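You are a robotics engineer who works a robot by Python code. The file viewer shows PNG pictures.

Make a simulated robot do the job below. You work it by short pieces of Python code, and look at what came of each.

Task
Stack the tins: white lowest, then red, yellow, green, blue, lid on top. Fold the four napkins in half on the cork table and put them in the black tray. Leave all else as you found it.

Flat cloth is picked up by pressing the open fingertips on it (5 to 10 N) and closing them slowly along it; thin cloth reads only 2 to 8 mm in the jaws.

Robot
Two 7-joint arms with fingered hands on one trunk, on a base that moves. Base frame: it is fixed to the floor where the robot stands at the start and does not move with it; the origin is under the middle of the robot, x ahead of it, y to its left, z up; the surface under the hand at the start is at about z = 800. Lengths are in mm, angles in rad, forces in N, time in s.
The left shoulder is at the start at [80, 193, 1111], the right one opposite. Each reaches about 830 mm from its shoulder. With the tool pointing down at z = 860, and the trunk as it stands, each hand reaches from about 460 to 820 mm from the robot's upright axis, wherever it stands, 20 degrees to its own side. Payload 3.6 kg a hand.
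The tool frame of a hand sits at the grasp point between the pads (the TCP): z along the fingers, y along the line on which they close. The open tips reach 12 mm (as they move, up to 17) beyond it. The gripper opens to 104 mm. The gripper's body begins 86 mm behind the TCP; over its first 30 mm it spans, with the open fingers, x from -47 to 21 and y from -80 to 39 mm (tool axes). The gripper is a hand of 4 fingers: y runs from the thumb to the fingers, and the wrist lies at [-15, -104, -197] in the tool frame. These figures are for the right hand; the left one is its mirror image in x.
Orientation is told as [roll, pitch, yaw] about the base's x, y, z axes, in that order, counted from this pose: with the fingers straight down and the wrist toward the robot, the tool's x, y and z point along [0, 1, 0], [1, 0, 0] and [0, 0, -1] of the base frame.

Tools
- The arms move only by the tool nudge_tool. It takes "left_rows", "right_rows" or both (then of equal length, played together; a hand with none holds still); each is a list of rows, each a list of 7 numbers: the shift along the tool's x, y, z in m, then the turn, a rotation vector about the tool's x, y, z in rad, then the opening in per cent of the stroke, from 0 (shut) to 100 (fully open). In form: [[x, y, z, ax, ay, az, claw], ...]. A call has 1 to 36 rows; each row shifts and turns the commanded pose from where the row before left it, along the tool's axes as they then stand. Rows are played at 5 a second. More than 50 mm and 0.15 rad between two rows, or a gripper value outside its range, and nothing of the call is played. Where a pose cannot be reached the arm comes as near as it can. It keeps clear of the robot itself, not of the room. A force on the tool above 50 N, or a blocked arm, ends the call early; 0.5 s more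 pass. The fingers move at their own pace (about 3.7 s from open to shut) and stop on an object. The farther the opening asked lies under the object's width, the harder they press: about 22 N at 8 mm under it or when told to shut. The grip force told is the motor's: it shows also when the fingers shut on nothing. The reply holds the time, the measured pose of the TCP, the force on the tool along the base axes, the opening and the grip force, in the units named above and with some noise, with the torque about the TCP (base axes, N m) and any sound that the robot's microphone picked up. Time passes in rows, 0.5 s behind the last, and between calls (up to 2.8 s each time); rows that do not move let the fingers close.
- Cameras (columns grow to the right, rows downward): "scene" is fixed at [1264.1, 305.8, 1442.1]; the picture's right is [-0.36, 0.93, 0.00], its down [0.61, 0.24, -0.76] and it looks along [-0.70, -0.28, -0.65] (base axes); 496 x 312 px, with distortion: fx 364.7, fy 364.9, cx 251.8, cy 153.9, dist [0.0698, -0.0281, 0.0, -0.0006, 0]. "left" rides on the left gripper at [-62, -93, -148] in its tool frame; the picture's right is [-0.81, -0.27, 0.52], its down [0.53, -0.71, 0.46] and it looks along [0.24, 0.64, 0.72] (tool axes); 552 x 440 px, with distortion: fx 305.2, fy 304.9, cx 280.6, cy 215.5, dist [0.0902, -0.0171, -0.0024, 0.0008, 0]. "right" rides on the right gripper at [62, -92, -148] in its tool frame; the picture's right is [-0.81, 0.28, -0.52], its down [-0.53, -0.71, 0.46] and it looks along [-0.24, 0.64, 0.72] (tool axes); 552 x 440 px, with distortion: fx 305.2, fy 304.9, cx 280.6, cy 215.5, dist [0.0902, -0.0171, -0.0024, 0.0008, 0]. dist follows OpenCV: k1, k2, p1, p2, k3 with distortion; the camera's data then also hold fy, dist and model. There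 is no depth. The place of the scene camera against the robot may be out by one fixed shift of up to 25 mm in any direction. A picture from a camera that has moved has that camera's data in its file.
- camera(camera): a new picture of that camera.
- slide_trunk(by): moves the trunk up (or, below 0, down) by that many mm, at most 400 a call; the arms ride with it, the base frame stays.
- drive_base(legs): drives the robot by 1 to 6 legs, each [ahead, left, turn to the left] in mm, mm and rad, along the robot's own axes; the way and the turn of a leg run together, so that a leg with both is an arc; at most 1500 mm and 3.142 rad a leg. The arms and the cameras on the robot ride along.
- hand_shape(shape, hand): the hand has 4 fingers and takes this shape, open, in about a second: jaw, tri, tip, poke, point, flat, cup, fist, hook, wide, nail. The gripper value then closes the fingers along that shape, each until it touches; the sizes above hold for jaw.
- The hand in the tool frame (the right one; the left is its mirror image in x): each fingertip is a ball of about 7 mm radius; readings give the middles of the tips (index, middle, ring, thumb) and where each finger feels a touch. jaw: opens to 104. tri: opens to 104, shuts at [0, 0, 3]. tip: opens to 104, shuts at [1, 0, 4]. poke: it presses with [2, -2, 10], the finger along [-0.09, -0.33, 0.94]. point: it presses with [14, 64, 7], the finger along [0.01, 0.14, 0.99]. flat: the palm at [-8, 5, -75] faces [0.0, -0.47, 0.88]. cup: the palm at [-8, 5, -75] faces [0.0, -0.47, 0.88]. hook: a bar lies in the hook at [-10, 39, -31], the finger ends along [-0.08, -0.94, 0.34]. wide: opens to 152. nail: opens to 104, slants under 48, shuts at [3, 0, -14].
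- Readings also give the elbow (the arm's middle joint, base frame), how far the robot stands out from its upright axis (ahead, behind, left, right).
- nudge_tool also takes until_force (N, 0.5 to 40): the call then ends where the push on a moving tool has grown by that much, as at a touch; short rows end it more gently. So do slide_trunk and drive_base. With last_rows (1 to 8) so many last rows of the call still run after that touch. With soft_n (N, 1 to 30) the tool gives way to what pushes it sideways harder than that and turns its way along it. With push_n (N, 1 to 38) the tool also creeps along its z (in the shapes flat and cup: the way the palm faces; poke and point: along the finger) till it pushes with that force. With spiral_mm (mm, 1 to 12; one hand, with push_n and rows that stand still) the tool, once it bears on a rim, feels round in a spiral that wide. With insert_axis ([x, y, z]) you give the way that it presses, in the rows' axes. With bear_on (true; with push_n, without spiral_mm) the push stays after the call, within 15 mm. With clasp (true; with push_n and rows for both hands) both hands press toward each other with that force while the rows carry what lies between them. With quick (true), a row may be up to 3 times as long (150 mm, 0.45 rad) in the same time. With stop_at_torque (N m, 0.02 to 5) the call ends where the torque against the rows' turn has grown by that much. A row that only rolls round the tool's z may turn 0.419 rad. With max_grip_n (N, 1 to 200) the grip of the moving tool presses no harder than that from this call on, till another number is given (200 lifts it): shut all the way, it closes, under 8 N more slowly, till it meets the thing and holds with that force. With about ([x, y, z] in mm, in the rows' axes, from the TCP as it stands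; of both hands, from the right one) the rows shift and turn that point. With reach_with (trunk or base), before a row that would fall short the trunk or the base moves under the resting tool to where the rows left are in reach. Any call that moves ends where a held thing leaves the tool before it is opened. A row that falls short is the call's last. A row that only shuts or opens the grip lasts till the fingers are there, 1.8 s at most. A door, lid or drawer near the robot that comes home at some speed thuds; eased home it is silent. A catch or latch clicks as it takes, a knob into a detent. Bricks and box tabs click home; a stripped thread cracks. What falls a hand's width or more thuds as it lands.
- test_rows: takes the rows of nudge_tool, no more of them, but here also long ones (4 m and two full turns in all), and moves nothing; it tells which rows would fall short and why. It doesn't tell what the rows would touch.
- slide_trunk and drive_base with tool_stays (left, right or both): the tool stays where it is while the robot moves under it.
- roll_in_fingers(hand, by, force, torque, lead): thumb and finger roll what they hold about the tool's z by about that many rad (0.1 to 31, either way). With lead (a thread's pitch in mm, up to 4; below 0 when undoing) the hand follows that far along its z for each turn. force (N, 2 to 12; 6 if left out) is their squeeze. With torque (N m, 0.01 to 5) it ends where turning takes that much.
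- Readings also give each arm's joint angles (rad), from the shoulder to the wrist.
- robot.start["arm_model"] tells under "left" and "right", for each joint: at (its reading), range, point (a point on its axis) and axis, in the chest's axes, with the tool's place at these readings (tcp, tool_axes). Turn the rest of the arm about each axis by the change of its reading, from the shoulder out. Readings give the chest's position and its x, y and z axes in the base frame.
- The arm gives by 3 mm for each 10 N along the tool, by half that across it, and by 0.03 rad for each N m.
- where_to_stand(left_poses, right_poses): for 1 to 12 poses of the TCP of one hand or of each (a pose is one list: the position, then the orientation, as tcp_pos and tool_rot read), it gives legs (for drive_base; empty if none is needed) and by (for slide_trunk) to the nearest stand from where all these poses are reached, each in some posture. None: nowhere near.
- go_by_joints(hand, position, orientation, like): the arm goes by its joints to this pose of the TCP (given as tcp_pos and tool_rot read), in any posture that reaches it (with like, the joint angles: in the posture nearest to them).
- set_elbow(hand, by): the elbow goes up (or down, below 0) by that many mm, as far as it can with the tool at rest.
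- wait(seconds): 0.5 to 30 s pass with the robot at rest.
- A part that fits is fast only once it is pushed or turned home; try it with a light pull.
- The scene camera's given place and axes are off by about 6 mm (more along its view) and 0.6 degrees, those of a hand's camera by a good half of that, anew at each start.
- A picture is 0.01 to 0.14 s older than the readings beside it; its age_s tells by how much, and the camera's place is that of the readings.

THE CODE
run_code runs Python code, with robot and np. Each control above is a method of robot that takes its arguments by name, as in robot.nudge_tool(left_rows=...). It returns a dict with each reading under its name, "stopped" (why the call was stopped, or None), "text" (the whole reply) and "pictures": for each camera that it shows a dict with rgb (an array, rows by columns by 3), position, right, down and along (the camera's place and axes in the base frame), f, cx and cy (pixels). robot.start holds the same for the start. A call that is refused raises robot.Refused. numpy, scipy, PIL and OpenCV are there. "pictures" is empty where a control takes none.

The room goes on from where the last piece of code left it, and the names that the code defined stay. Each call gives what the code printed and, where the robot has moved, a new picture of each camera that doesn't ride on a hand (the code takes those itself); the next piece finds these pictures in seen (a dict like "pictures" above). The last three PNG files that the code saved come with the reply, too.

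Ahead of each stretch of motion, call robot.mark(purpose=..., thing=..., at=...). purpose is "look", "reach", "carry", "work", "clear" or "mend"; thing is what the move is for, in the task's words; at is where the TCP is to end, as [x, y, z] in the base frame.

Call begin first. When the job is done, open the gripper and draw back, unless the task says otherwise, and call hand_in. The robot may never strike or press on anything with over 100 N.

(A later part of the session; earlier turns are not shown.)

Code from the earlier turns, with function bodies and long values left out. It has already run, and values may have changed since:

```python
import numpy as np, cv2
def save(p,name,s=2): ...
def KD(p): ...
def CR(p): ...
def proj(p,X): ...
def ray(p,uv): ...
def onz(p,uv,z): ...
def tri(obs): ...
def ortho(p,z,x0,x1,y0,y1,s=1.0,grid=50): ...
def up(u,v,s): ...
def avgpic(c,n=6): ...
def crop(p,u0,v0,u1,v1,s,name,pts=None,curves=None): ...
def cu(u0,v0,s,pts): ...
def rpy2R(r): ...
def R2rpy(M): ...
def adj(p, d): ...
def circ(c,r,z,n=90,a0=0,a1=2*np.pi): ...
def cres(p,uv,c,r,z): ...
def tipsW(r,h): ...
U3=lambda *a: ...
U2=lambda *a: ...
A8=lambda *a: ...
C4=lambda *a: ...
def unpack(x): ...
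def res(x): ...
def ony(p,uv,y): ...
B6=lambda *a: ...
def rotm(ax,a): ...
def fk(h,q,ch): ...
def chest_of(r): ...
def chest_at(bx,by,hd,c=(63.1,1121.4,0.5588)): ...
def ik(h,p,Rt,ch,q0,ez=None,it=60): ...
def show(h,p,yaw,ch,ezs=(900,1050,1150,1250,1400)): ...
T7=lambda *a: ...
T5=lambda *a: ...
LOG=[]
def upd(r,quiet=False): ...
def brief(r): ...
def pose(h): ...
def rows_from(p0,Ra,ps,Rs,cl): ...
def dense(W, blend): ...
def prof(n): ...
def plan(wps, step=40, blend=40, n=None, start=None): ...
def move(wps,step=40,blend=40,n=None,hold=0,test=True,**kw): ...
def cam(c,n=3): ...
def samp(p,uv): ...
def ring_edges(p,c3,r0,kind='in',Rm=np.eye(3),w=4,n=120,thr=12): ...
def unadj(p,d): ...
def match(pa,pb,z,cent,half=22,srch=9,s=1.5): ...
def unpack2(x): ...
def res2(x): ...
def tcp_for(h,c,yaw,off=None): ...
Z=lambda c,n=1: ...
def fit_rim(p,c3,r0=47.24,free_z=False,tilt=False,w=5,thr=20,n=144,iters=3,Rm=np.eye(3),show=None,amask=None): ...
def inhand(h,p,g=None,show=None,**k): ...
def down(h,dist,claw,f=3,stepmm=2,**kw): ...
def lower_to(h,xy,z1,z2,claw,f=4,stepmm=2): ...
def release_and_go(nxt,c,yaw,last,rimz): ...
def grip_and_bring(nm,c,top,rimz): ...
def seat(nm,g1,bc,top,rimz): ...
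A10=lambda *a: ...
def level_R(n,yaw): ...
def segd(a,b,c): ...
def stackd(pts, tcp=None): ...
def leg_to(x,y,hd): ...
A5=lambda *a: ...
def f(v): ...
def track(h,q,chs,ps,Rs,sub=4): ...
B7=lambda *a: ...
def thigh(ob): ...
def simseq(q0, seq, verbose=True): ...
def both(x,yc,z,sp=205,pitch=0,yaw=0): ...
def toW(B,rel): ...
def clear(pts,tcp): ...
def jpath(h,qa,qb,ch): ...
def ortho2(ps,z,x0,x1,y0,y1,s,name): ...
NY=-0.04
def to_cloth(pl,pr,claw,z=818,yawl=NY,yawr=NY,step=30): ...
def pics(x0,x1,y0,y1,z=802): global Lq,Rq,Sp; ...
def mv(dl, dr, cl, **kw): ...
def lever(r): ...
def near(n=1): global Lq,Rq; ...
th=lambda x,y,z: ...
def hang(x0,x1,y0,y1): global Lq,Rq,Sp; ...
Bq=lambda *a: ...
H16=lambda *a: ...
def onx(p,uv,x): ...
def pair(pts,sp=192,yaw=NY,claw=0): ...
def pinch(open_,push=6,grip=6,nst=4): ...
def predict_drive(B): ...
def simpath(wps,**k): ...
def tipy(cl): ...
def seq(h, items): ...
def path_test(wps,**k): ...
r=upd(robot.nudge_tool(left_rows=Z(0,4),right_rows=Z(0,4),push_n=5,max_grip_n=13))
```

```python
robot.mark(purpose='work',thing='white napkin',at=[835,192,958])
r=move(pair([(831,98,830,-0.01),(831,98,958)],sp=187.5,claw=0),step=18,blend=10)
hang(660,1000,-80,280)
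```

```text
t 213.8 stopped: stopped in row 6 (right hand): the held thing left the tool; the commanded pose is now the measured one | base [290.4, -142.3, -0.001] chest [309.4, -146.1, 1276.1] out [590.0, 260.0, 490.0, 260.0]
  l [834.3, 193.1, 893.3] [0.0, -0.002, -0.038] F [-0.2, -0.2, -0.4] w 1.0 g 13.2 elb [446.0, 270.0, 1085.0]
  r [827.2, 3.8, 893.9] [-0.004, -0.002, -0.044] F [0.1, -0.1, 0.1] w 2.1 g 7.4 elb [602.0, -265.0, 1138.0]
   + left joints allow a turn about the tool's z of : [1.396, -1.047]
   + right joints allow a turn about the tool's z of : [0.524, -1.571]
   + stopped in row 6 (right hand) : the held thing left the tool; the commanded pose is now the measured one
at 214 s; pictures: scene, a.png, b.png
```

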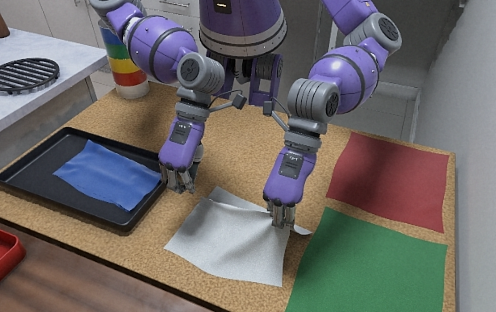

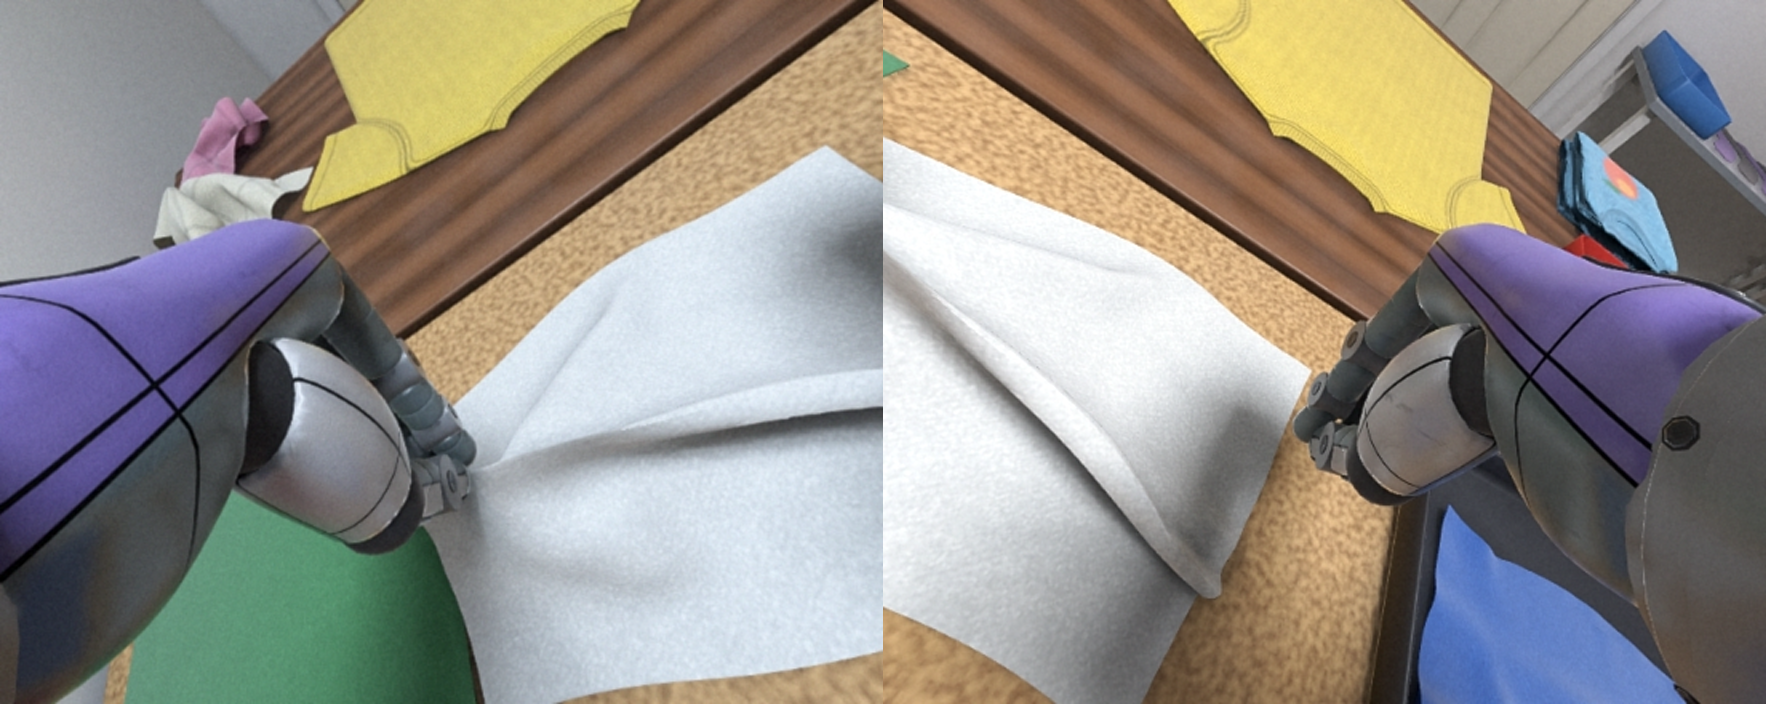

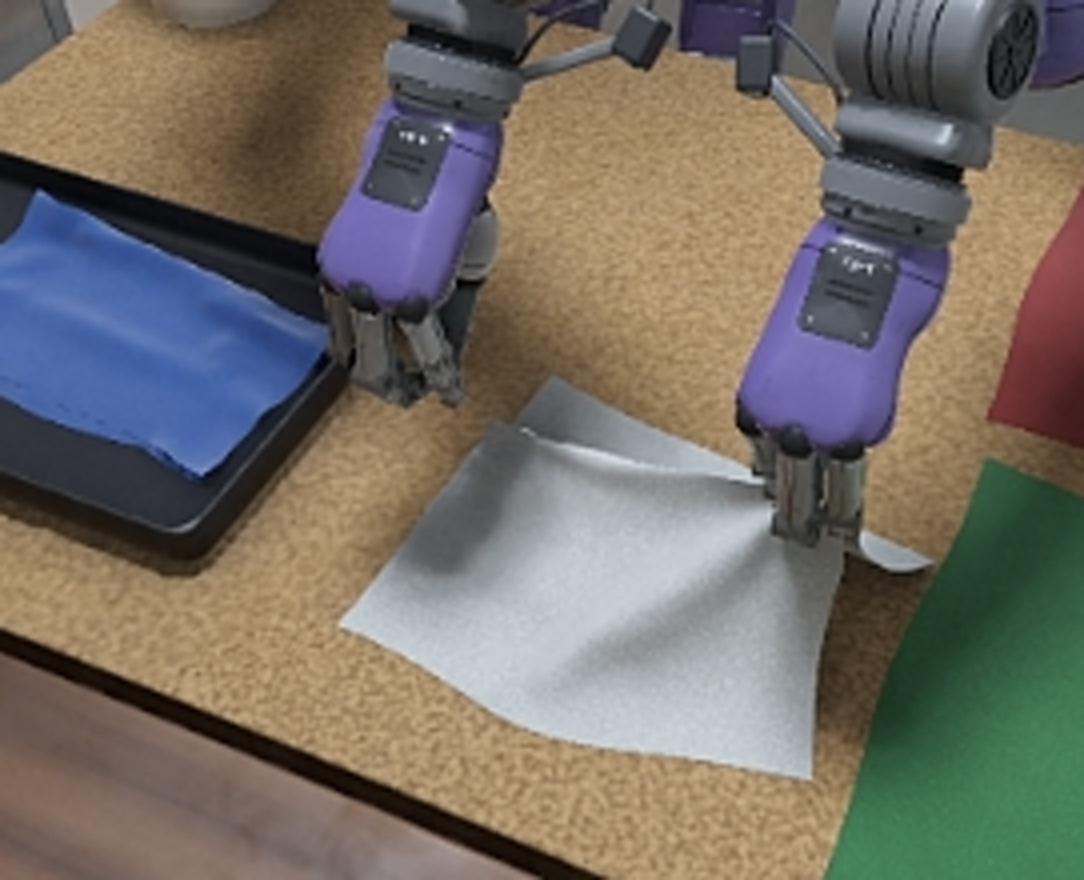

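```python
print(r['left_fingertips'],r['right_fingertips'])
Lq=cam('left',3);Rq=cam('right',3);Sp=cam('scene',8)
ortho2([Lq,Rq,Sp],802,700,980,-60,260,2.0,'c.png')
crop(Rq,60,200,300,440,5,'a.png')
crop(Sp,150,175,320,295,7,'b.png')
```

```text
[[-2.2, 0.6, 3.3], [11.0, 5.2, 1.6], [27.3, 0.1, 0.6], [4.3, -8.6, 1.0]] [[5.5, 2.9, 4.1], [-11.6, 6.3, 1.3], [-27.0, 2.6, -1.0], [-2.7, -1.6, 0.7]]
at 214 s; pictures: c.png, a.png, b.png
```

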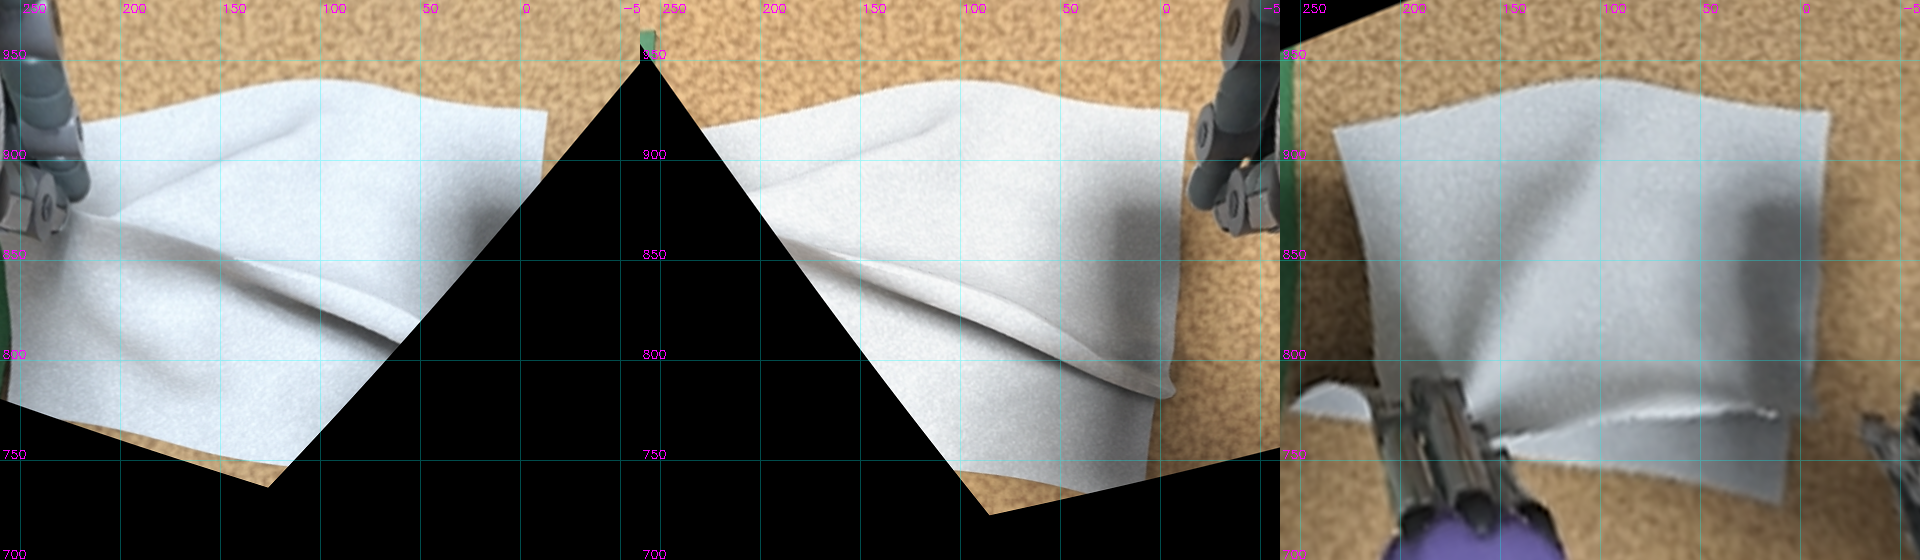

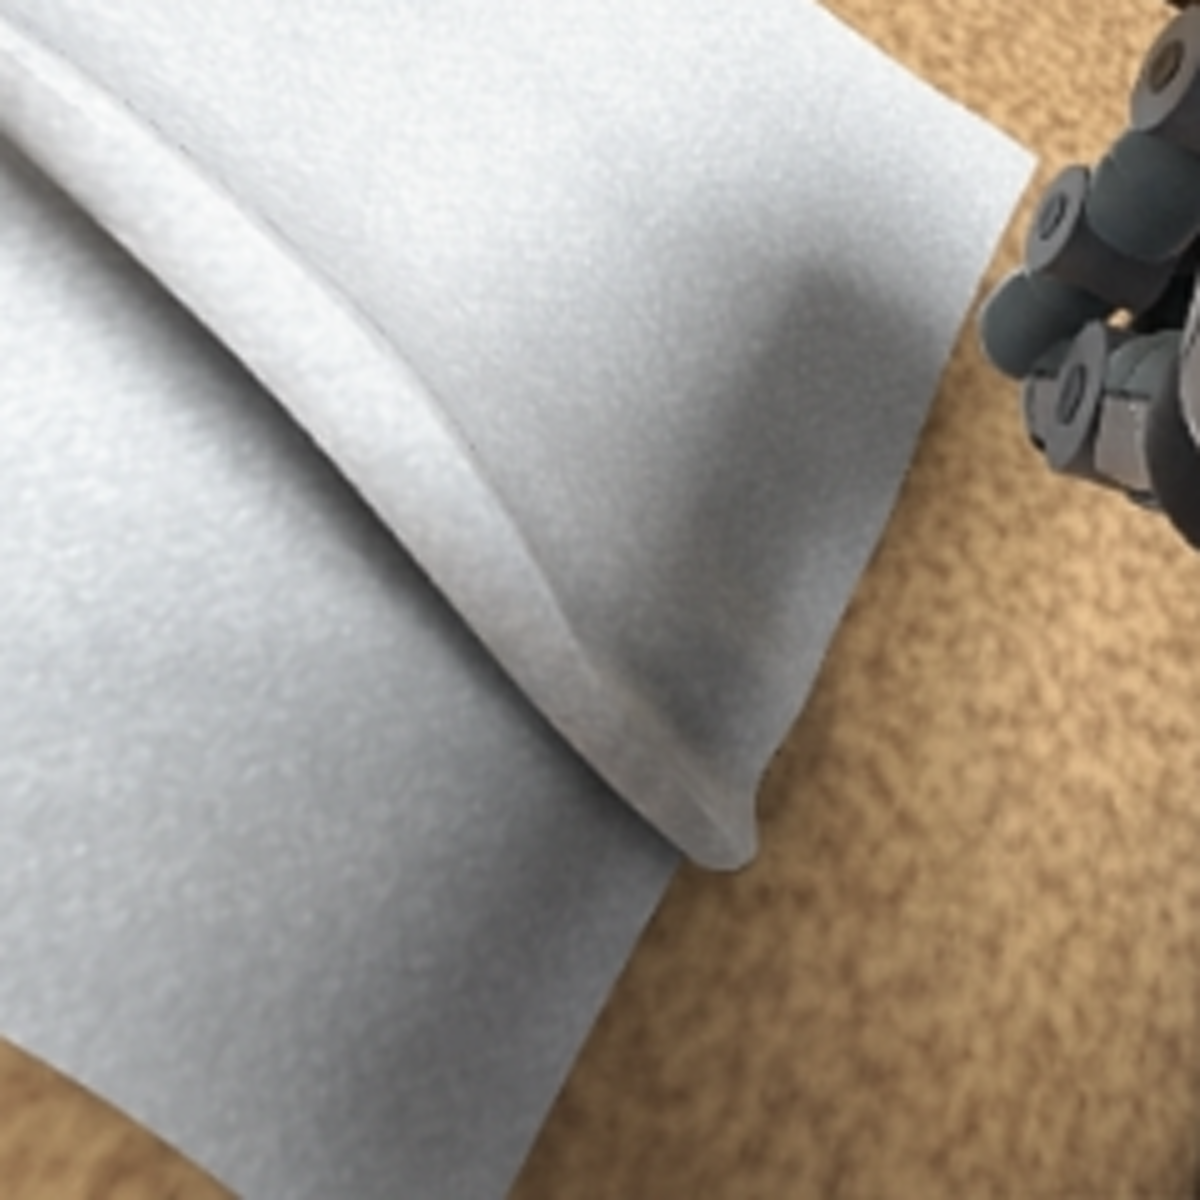

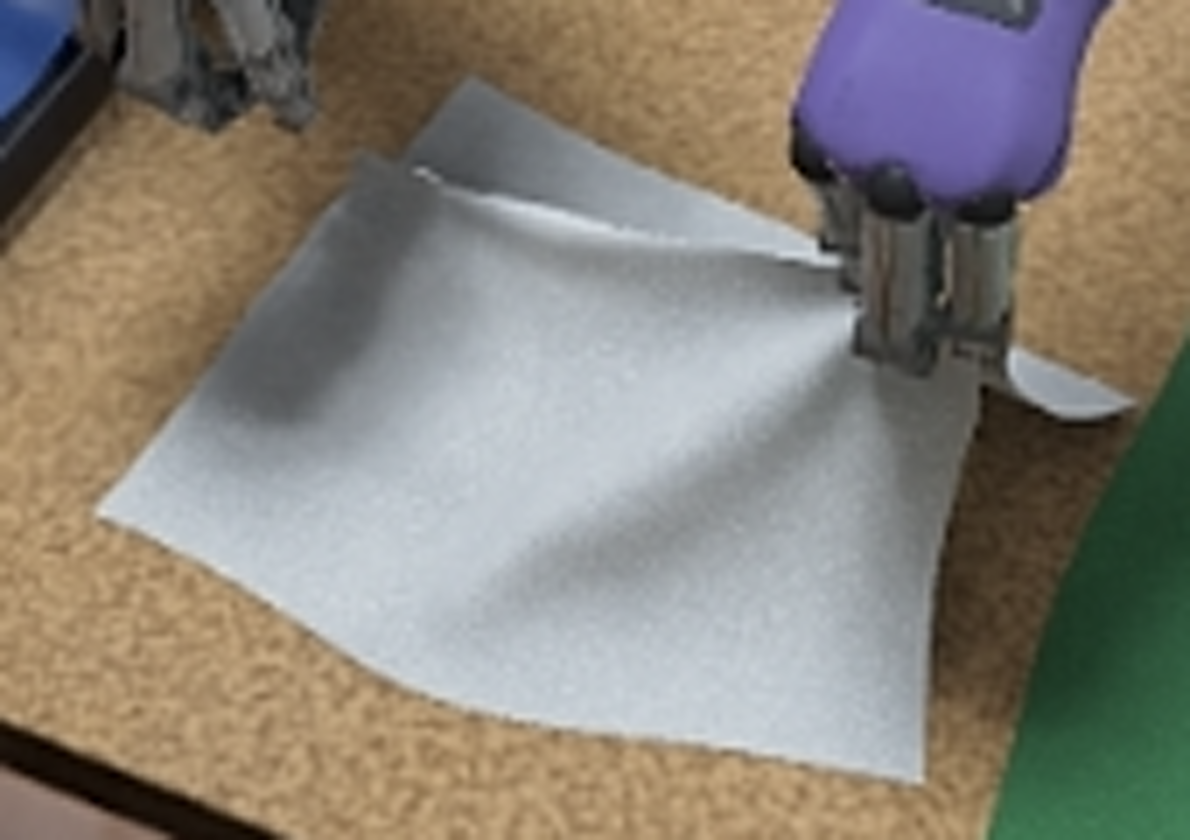

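```python
def uncrop(pts,u0,v0,s): return (np.array(pts,float)+.5)/s-.5+[u0,v0]
def curve_match(pa,A,pb,B):
    B=np.array(B);t=np.linspace(0,len(B)-1,300);Bd=np.c_[np.interp(t,range(len(B)),B[:,0]),np.interp(t,range(len(B)),B[:,1])]
    out=[]
    for a in A:
        best=min((tri([(pa,a),(pb,b)]) for b in Bd),key=lambda o:np.abs(o[1]).sum())
        out.append(np.r_[best[0],np.abs(best[1]).sum()])
    return np.array(out)
Sc=uncrop([(358,155),(420,172),(480,195),(550,207),(620,232),(700,243),(780,255),(830,266)],150,175,7)
up=uncrop([(745,860),(660,735),(580,645),(500,500),(400,365),(280,245),(130,105),(20,15)],60,200,5)
lo=uncrop([(730,868),(680,850),(560,735),(430,580),(300,420),(170,290),(20,145)],60,200,5)
print(curve_match(Rq,up,Sp,Sc).round(1)); print(curve_match(Rq,lo,Sp,Sc).round(1))
print([onz(Rq,a,810).round() for a in lo]); print(Rq['position'])
```

```text
[[781.5  -3.6 811.4   0. ]
 [789.3  17.6 822.3   0.1]
 [794.1  33.8 828.2   0.1]
 [803.4  53.1 838.9   0.1]
 [809.5  72.5 850.    0. ]
 [814.   90.9 856.7   0.1]
 [818.8 111.5 863.1   0.1]
 [820.3 124.4 868.1   0.2]]
[[780.2  -2.4 809.8   0.1]
 [780.    5.5 809.9   0.1]
 [785.8  29.2 817.3   0. ]
 [794.2  55.1 828.3   0.1]
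 [801.8  78.8 841.1   0. ]
 [807.4  98.7 847.3   0.2]
 [811.9 118.5 856.7   0.1]]
[array([780.,  -2., 810.]), array([780.,   5., 810.]), array([787.,  28., 810.]), array([799.,  54., 810.]), array([812.,  80., 810.]), array([821., 104., 810.]), array([831., 130., 810.])]
[ 733.791   71.6   1050.053]
at 214 s; pictures: none, as the robot has not moved
```

```python
wps={'right':[((802,20,858),[0,0,-0.11],36),((797,27,832),[0,0,-0.14],36),((797,27,816),[0,0,-0.14],36)]}
robot.mark(purpose='mend',thing='white napkin',at=[797,27,816])
r=move(wps,step=13,blend=12)
print(r['right_fingertips'])
near(2)
```

```text
t 216.3 stopped: None | base [290.5, -142.3, -0.001] chest [309.3, -146.1, 1276.1] out [590.0, 260.0, 490.0, 260.0]
  l [834.4, 193.1, 893.4] [0.0, -0.002, -0.038] F [-0.3, 0.0, -0.4] w 1.0 g 12.5 elb [447.0, 270.0, 1085.0]
  r [796.9, 26.5, 816.1] [-0.005, 0.0, -0.136] F [0.1, -0.4, 0.2] w 38.1 g 0.0 elb [564.0, -217.0, 1105.0]
   + right joints allow a turn about the tool's z of : [0.175, -1.047]
[[5.6, 26.7, 4.1], [-11.1, 26.2, 4.0], [-28.1, 25.2, 0.1], [0.0, -27.4, 2.8]]
at 216 s; pictures: scene, a.png
```

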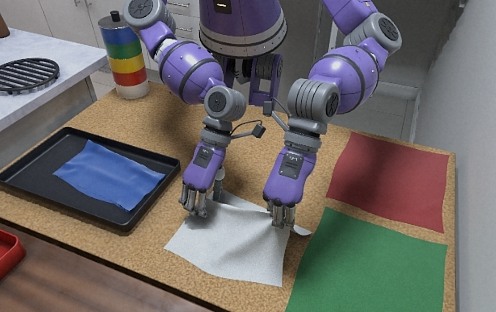

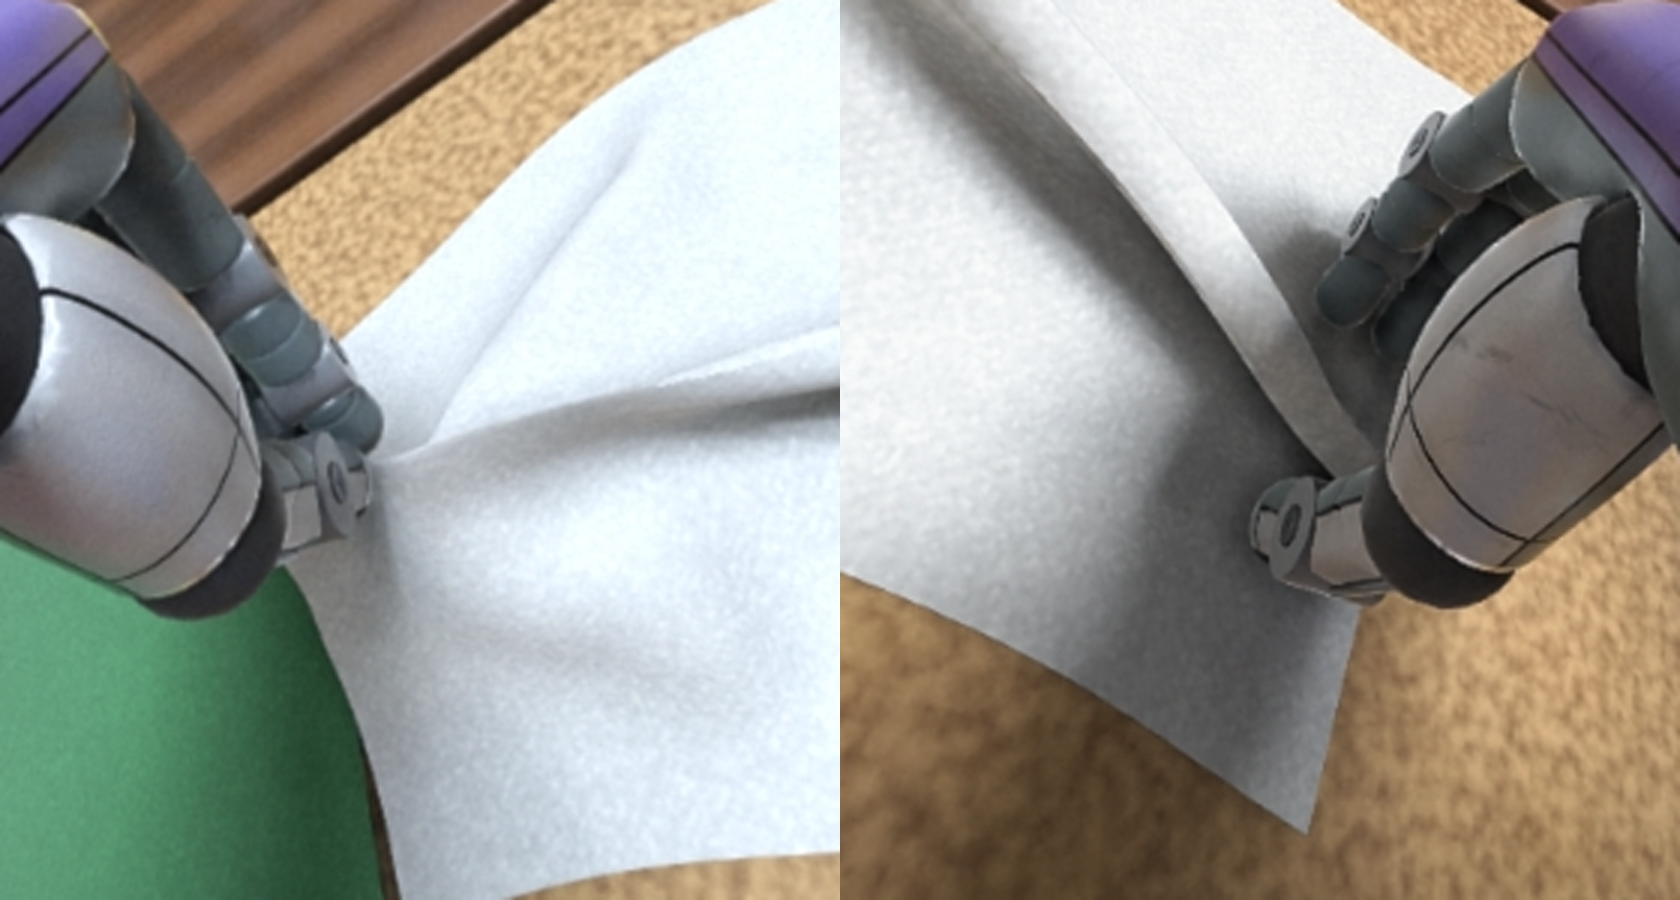

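```python
r=upd(robot.nudge_tool(right_rows=[[0,0,0.0015,0,0,0,30]]+Z(0,1),max_grip_n=14)); print(r['right_fingertips'])
near(2)
```

```text
t 219.2 stopped: None | base [290.5, -142.3, -0.001] chest [309.1, -146.3, 1276.2] out [590.0, 260.0, 490.0, 260.0]
  l [834.2, 192.9, 893.3] [0.0, -0.002, -0.038] F [-0.1, -0.2, -0.4] w 1.0 g 12.7 elb [447.0, 270.0, 1085.0]
  r [797.3, 26.6, 816.3] [-0.004, -0.002, -0.136] F [0.2, -1.0, 4.4] w 0.0 g 14.1 elb [564.0, -216.0, 1105.0]
   + right joints allow a turn about the tool's z of : [0.175, -1.047]
[[9.7, 3.1, 3.4], [-10.7, 1.3, 4.9], [-28.3, 0.5, 0.1], [1.6, -9.0, 4.4]]
at 219 s; pictures: scene, a.png
```

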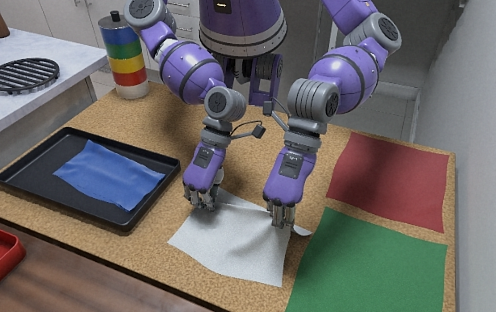

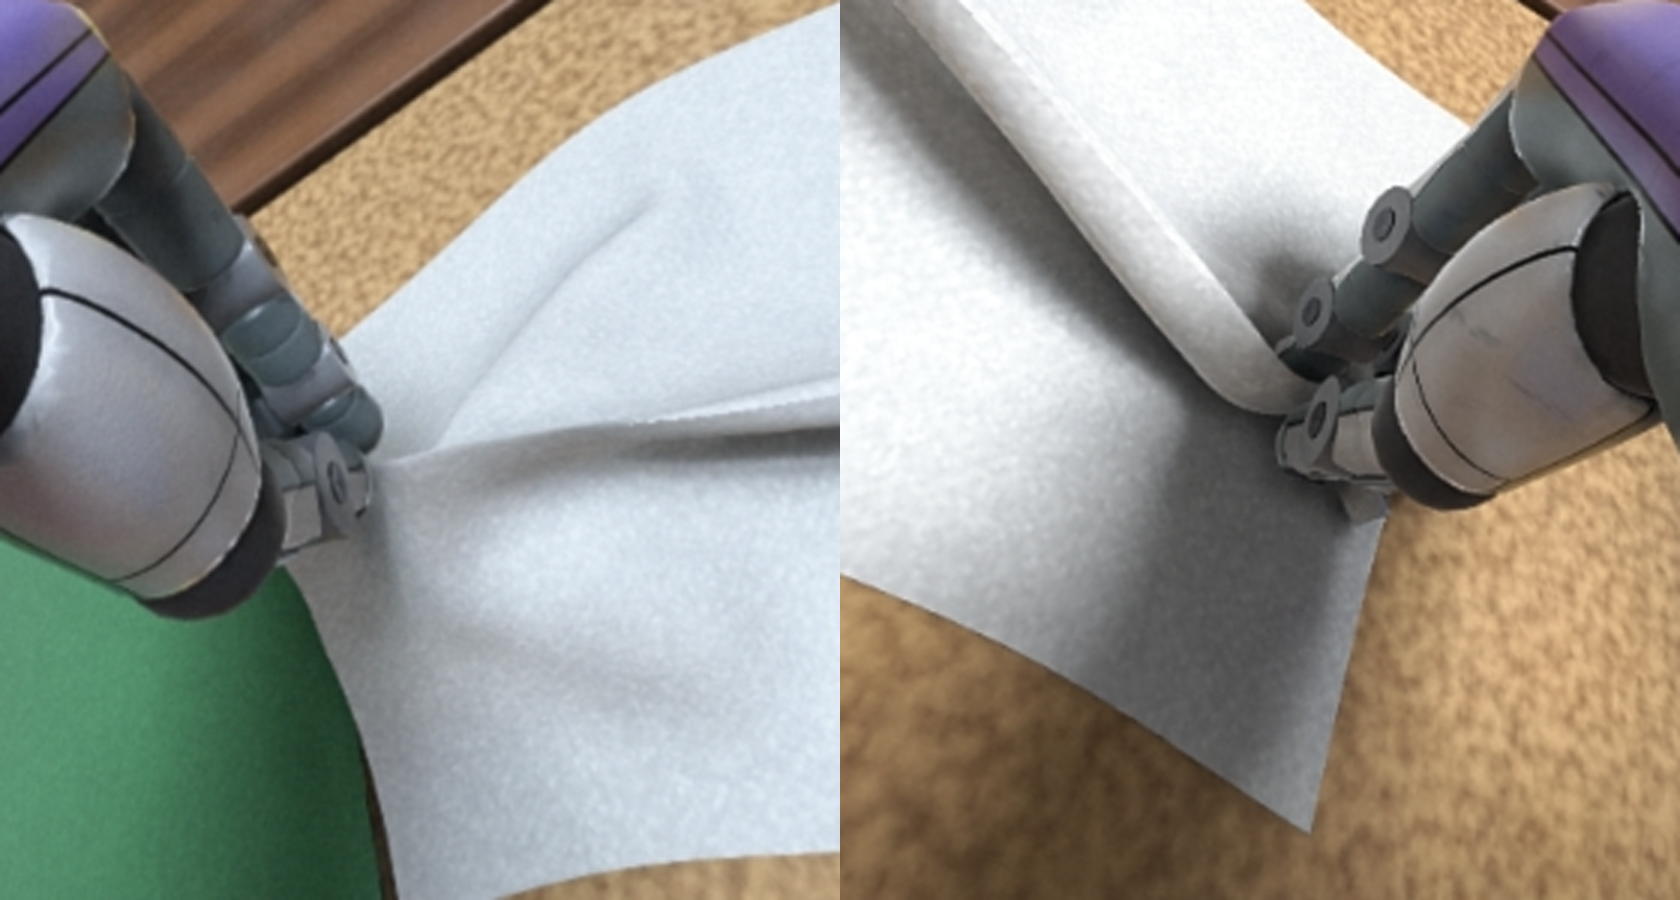

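```python
pl,_=pose('left');pr,_=pose('right'); d0=(pr-pl)/np.linalg.norm(pr-pl); d1=np.array([np.sin(NY),-np.cos(NY),0])
dl=[];dr=[]
for t,zl in [(0.08,0),(0.22,0),(0.4,0),(0.58,1),(0.75,5),(0.88,14),(0.96,27),(1,41),(1,54),(1,63),(1,67)]:
    d=d0*(1-t)+d1*t; d/=np.linalg.norm(d); L=pl+[0,0,zl]
    dl.append((L,[0,0,NY])); dr.append((L+d*185.5,[0,0,-0.136*(1-t)+NY*t]))
rows={h+'_rows':rows_from(*pose(h),[a for a,b in d],[rpy2R(b) for a,b in d],[0]*len(d)) for h,d in (('left',dl),('right',dr))}
t=robot.test_rows(**rows)['text']; print(t); assert 'every row' in t
robot.mark(purpose='work',thing='white napkin',at=[float(v) for v in dl[-1][0]])
r=upd(robot.nudge_tool(**rows)); print(r['left_fingertips'],r['right_fingertips'])
hang(660,1000,-80,280)
```

```text
every row is in reach
left fingertips at the last pose, as now bent (base frame): [[835.0, 191.0, 957.0], [840.0, 204.0, 958.0], [835.0, 220.0, 959.0], [826.0, 197.0, 959.0]]
right fingertips at the last pose, as now bent (base frame): [[830.0, 17.0, 955.0], [828.0, -4.0, 954.0], [825.0, -21.0, 958.0], [818.0, 9.0, 955.0]]
t 221.8 stopped: None | base [290.5, -142.3, -0.001] chest [309.3, -146.1, 1276.2] out [590.0, 260.0, 500.0, 260.0]
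  l [834.3, 192.8, 959.9] [-0.002, -0.002, -0.038] F [-0.1, -0.2, -0.4] w 1.0 g 12.8 elb [454.0, 282.0, 1106.0]
  r [826.8, 7.4, 958.8] [0.007, 0.004, -0.044] F [0.0, 0.2, -0.1] w 0.0 g 14.0 elb [619.0, -274.0, 1175.0]
   + left joints allow a turn about the tool's z of : [1.571, -1.047]
   + right joints allow a turn about the tool's z of : [0.524, -1.745]
[[-2.2, 0.6, 3.3], [11.0, 5.2, 1.6], [27.3, 0.1, 0.6], [4.3, -8.6, 1.0]] [[7.0, 4.3, 3.9], [-10.6, 1.1, 5.5], [-28.3, 0.5, 0.1], [-1.0, -7.1, 4.3]]
at 222 s; pictures: scene, a.png, b.png
```

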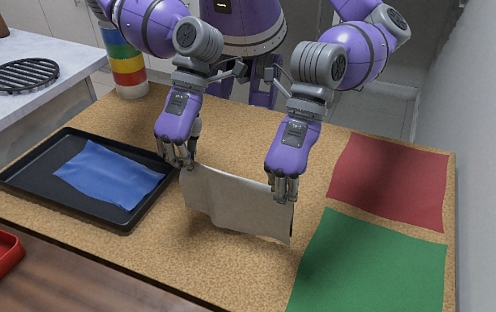

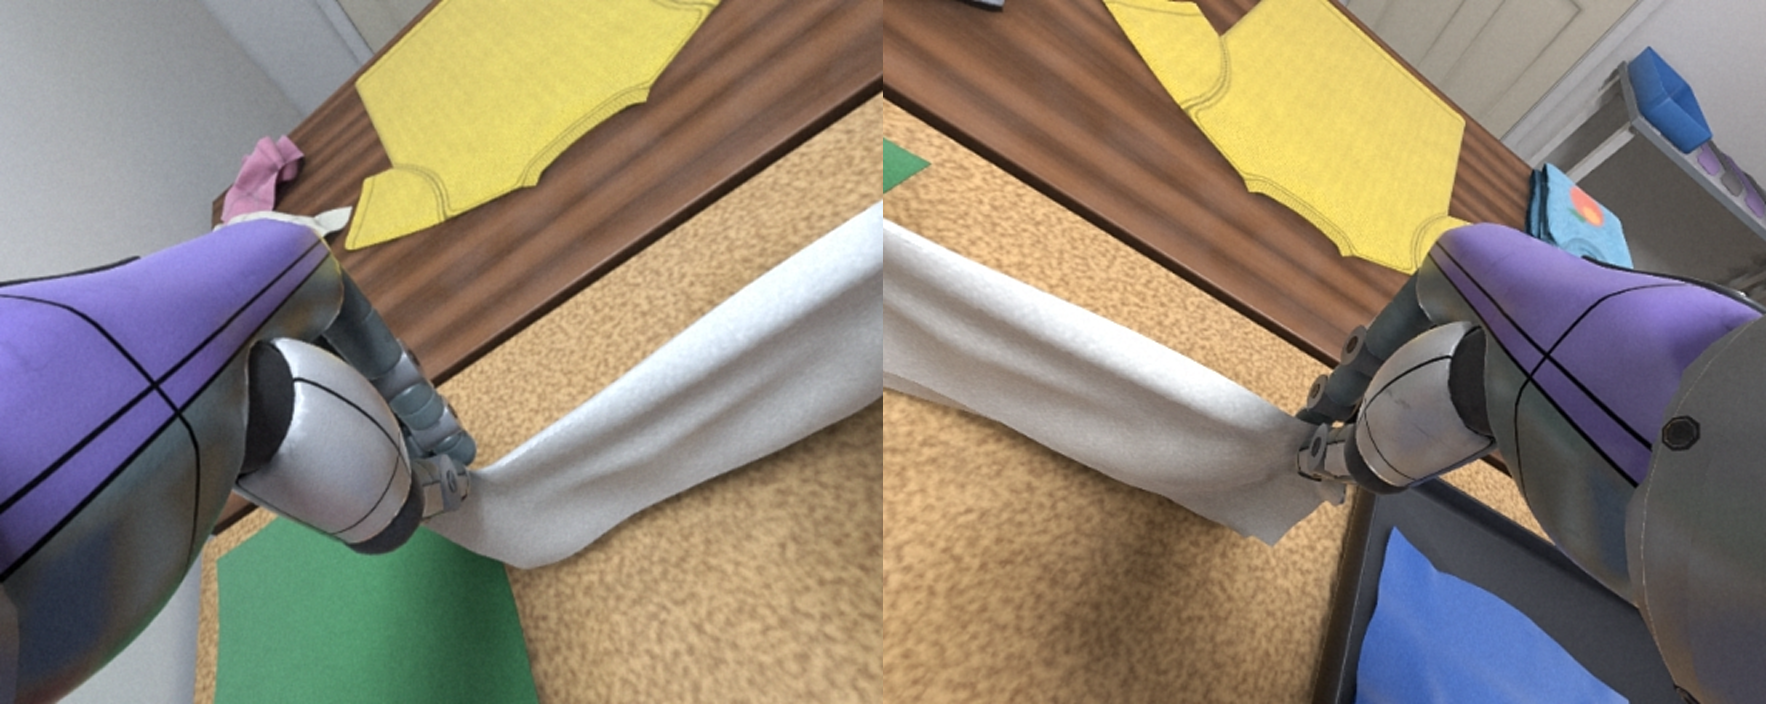

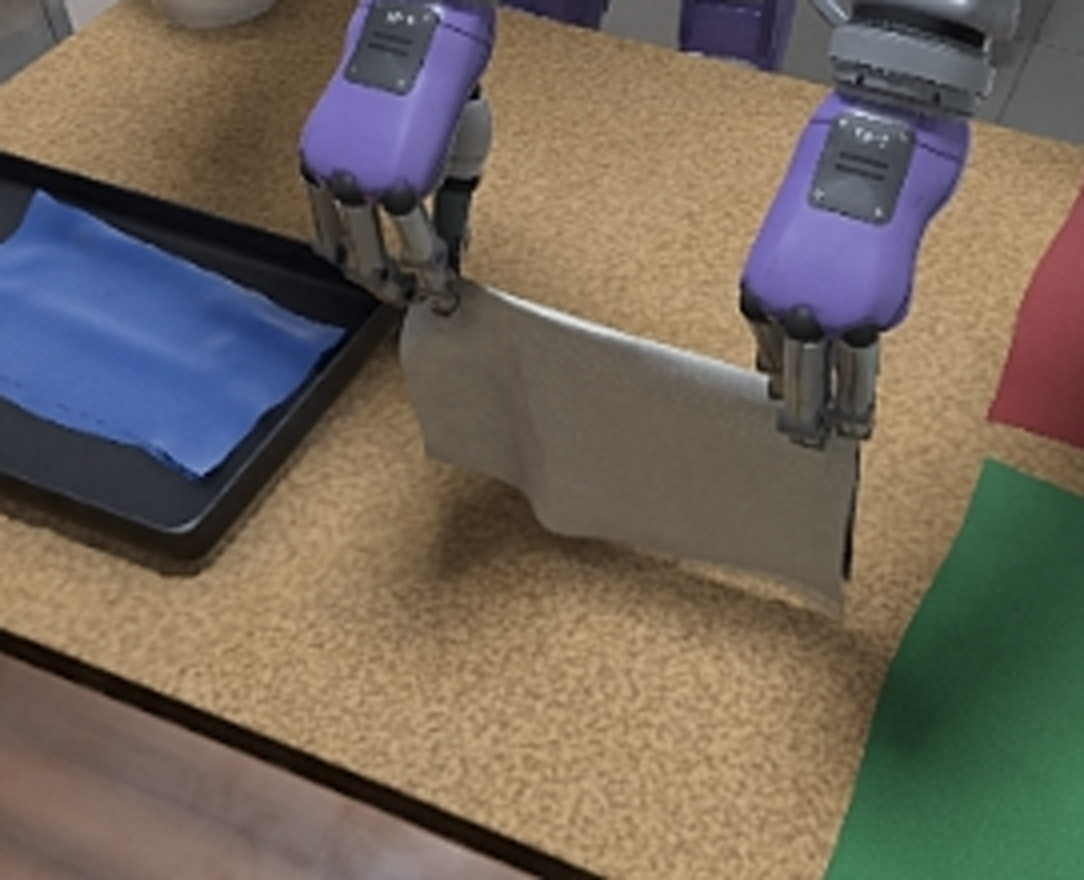

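```python
x0=830.5
wps=pair([(x0-3,100,941),(x0-30,100,920),(x0-120,101,832),(x0-143,102,818)],sp=185.5,claw=0)
simpath(wps,step=17,blend=15)
robot.mark(purpose='work',thing='white napkin',at=[691,195,818])
r=move(wps,step=17,blend=15)
pics(620,900,-70,270,803)
```

```text
left end elbow [ 326.  308. 1098.] stack clearance 439 elbow ymax 308 err 0.0
right end elbow [ 574. -282. 1086.] stack clearance 73 elbow ymax -274 err 0.0
t 226.0 stopped: None | base [290.5, -142.3, -0.001] chest [309.2, -146.1, 1276.4] out [450.0, 260.0, 530.0, 260.0]
  l [690.7, 195.9, 819.0] [-0.002, -0.002, -0.04] F [-0.1, -0.3, 0.0] w 1.0 g 12.9 elb [325.0, 308.0, 1098.0]
  r [683.8, 9.3, 817.8] [0.0, -0.002, -0.044] F [0.7, 0.1, 1.2] w 0.0 g 14.2 elb [551.0, -286.0, 1057.0]
   + left joints allow a turn about the tool's z of : [0.349, -1.047]
   + right joints allow a turn about the tool's z of : [0.698, -1.396]
at 226 s; pictures: scene, a.png, b.png, c.png
```

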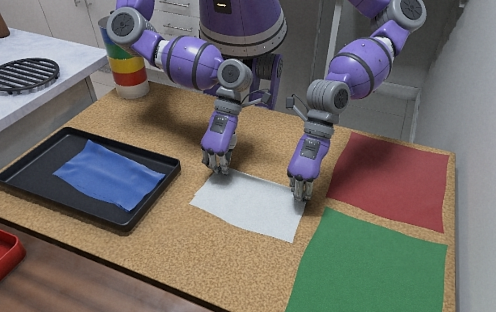

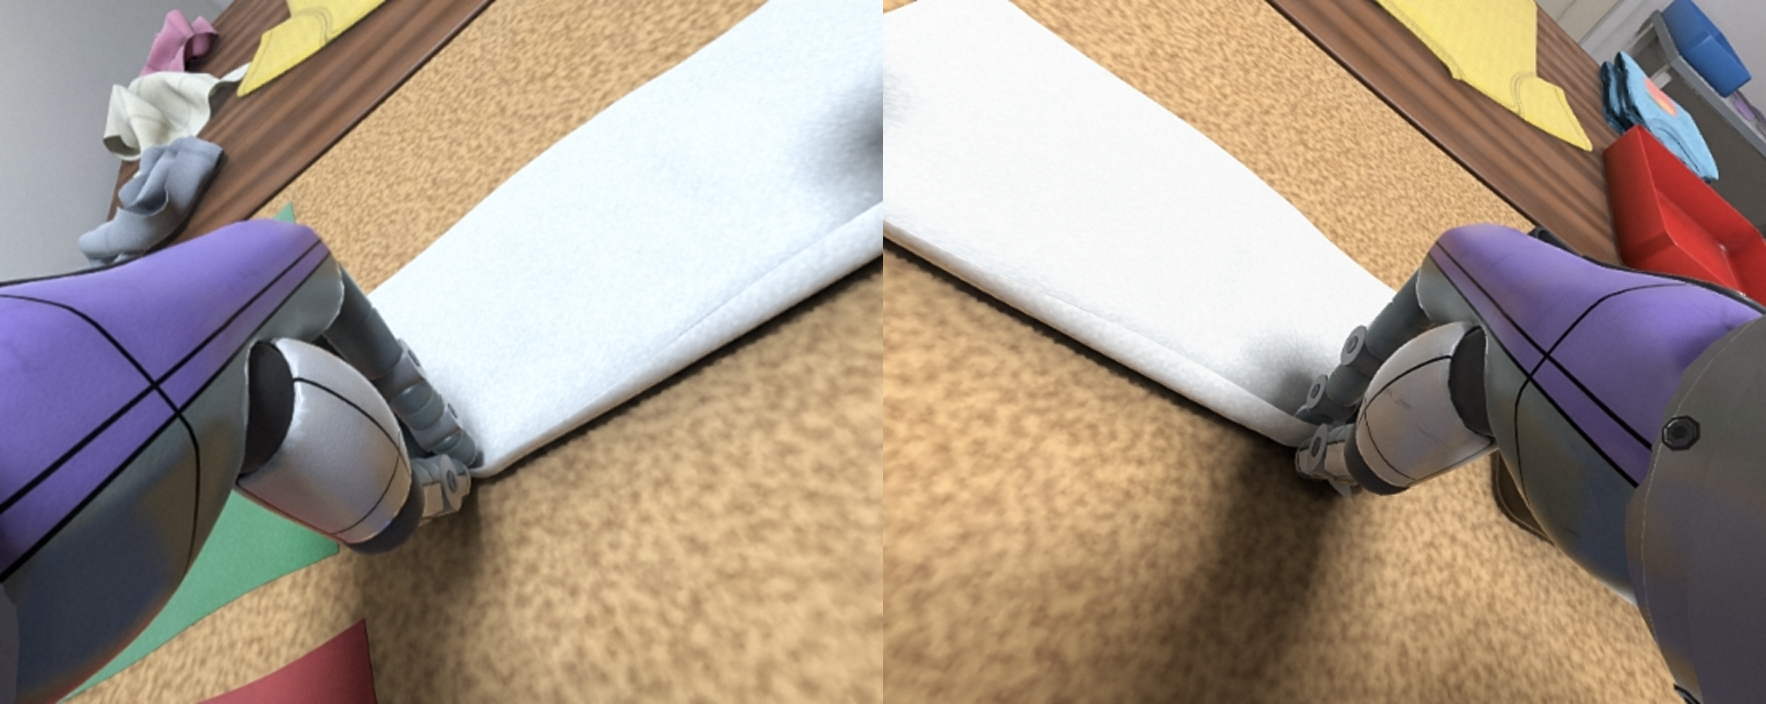

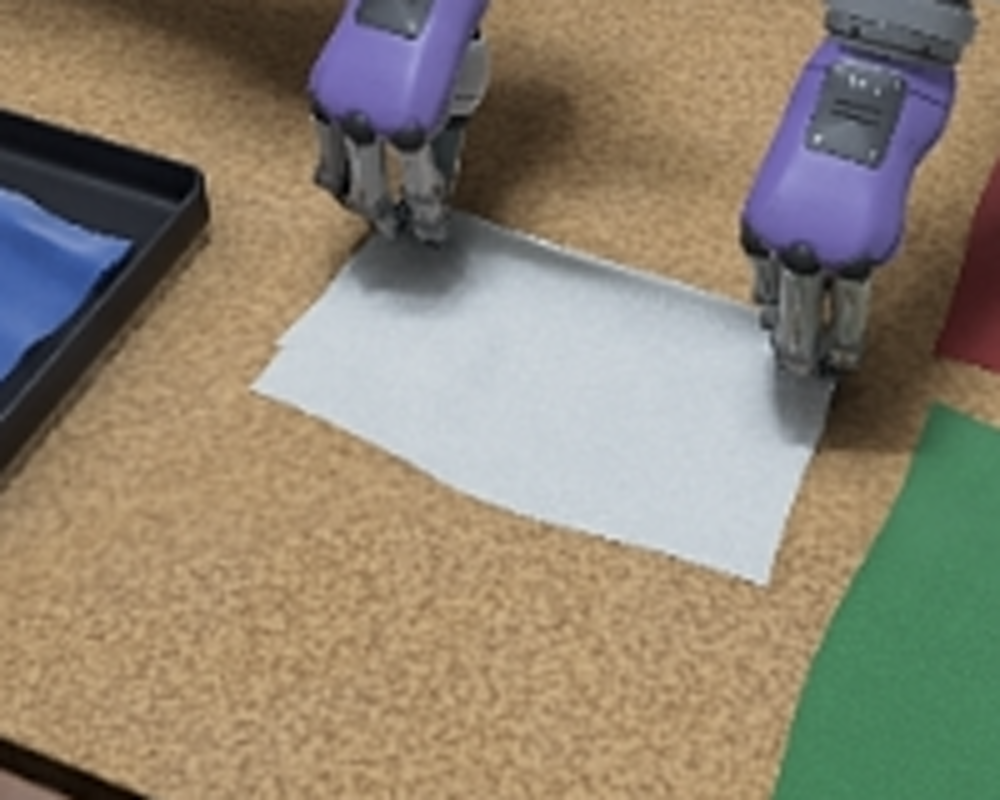

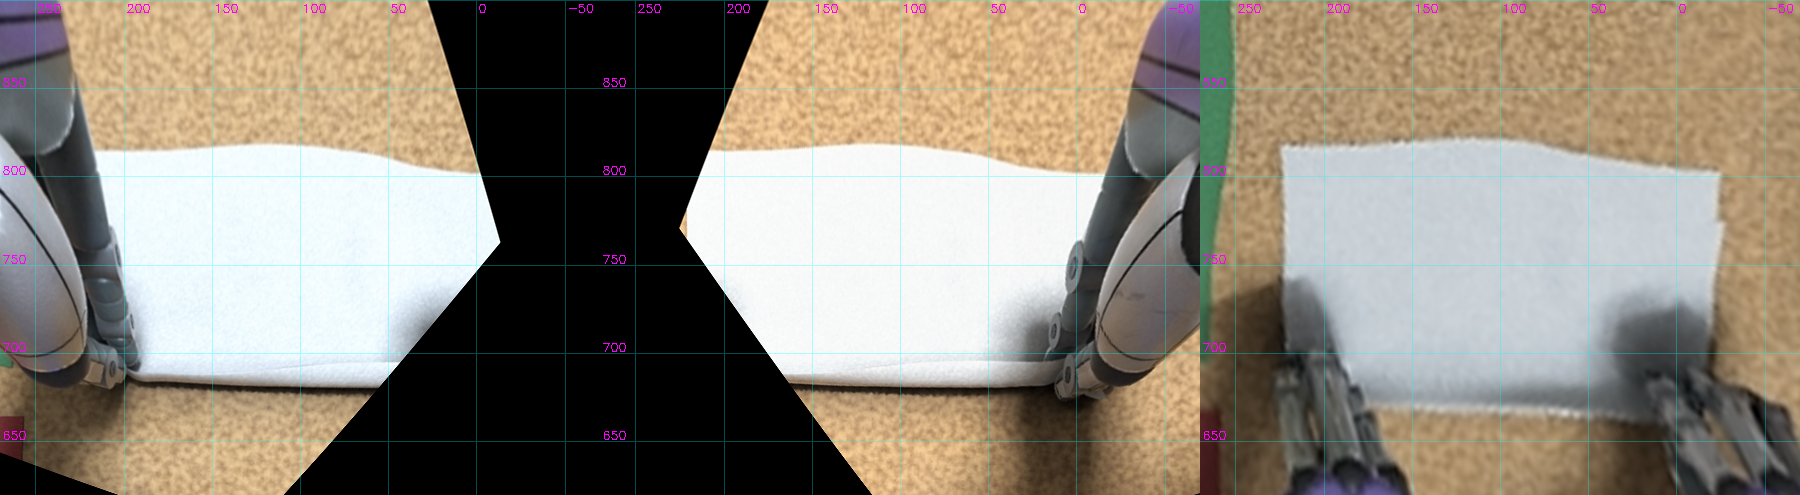

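```python
pl,_=pose('left');pr,_=pose('right')
robot.mark(purpose='clear',thing='white napkin',at=[691,196,821])
rows={'left_rows':rows_from(*pose('left'),[pl+[0,0,z] for z in (0,0,0,1,2,2,2)],[rpy2R([0,0,NY])]*7,[8,16,24,24,24,24,24]),
      'right_rows':rows_from(*pose('right'),[pr+[x,-y,z] for x,y,z in ((0,0,0),(0,0,0),(-1,0,1),(-3,1,2),(-5,2,3),(-7,3,3),(-8,3,3))],[rpy2R([0,0,NY])]*7,[8,16,24,32,34,34,34])}
r=upd(robot.nudge_tool(**rows)); print(r['left_fingertips'],r['right_fingertips'])
pics(620,900,-70,270,803)
```

```text
t 228.2 stopped: None | base [290.5, -142.3, -0.001] chest [309.2, -146.1, 1276.3] out [460.0, 260.0, 530.0, 260.0]
  l [690.7, 196.1, 820.9] [0.007, 0.002, -0.039] F [-0.1, -0.1, 0.0] w 22.4 g 0.0 elb [326.0, 308.0, 1099.0]
  r [676.2, 6.0, 820.3] [-0.002, -0.002, -0.035] F [0.1, 0.1, 0.2] w 32.5 g 0.2 elb [550.0, -291.0, 1055.0]
   + left joints allow a turn about the tool's z of : [3.316, -1.047]
   + right joints allow a turn about the tool's z of : [0.698, -1.396]
[[-6.0, 19.7, 4.0], [11.3, 18.3, 4.4], [27.6, 19.7, 0.4], [0.2, -20.8, 2.8]] [[6.1, 24.4, 4.1], [-11.0, 25.5, 3.7], [-27.3, 24.9, -0.1], [0.4, -25.4, 3.5]]
at 228 s; pictures: scene, a.png, b.png, c.png
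```

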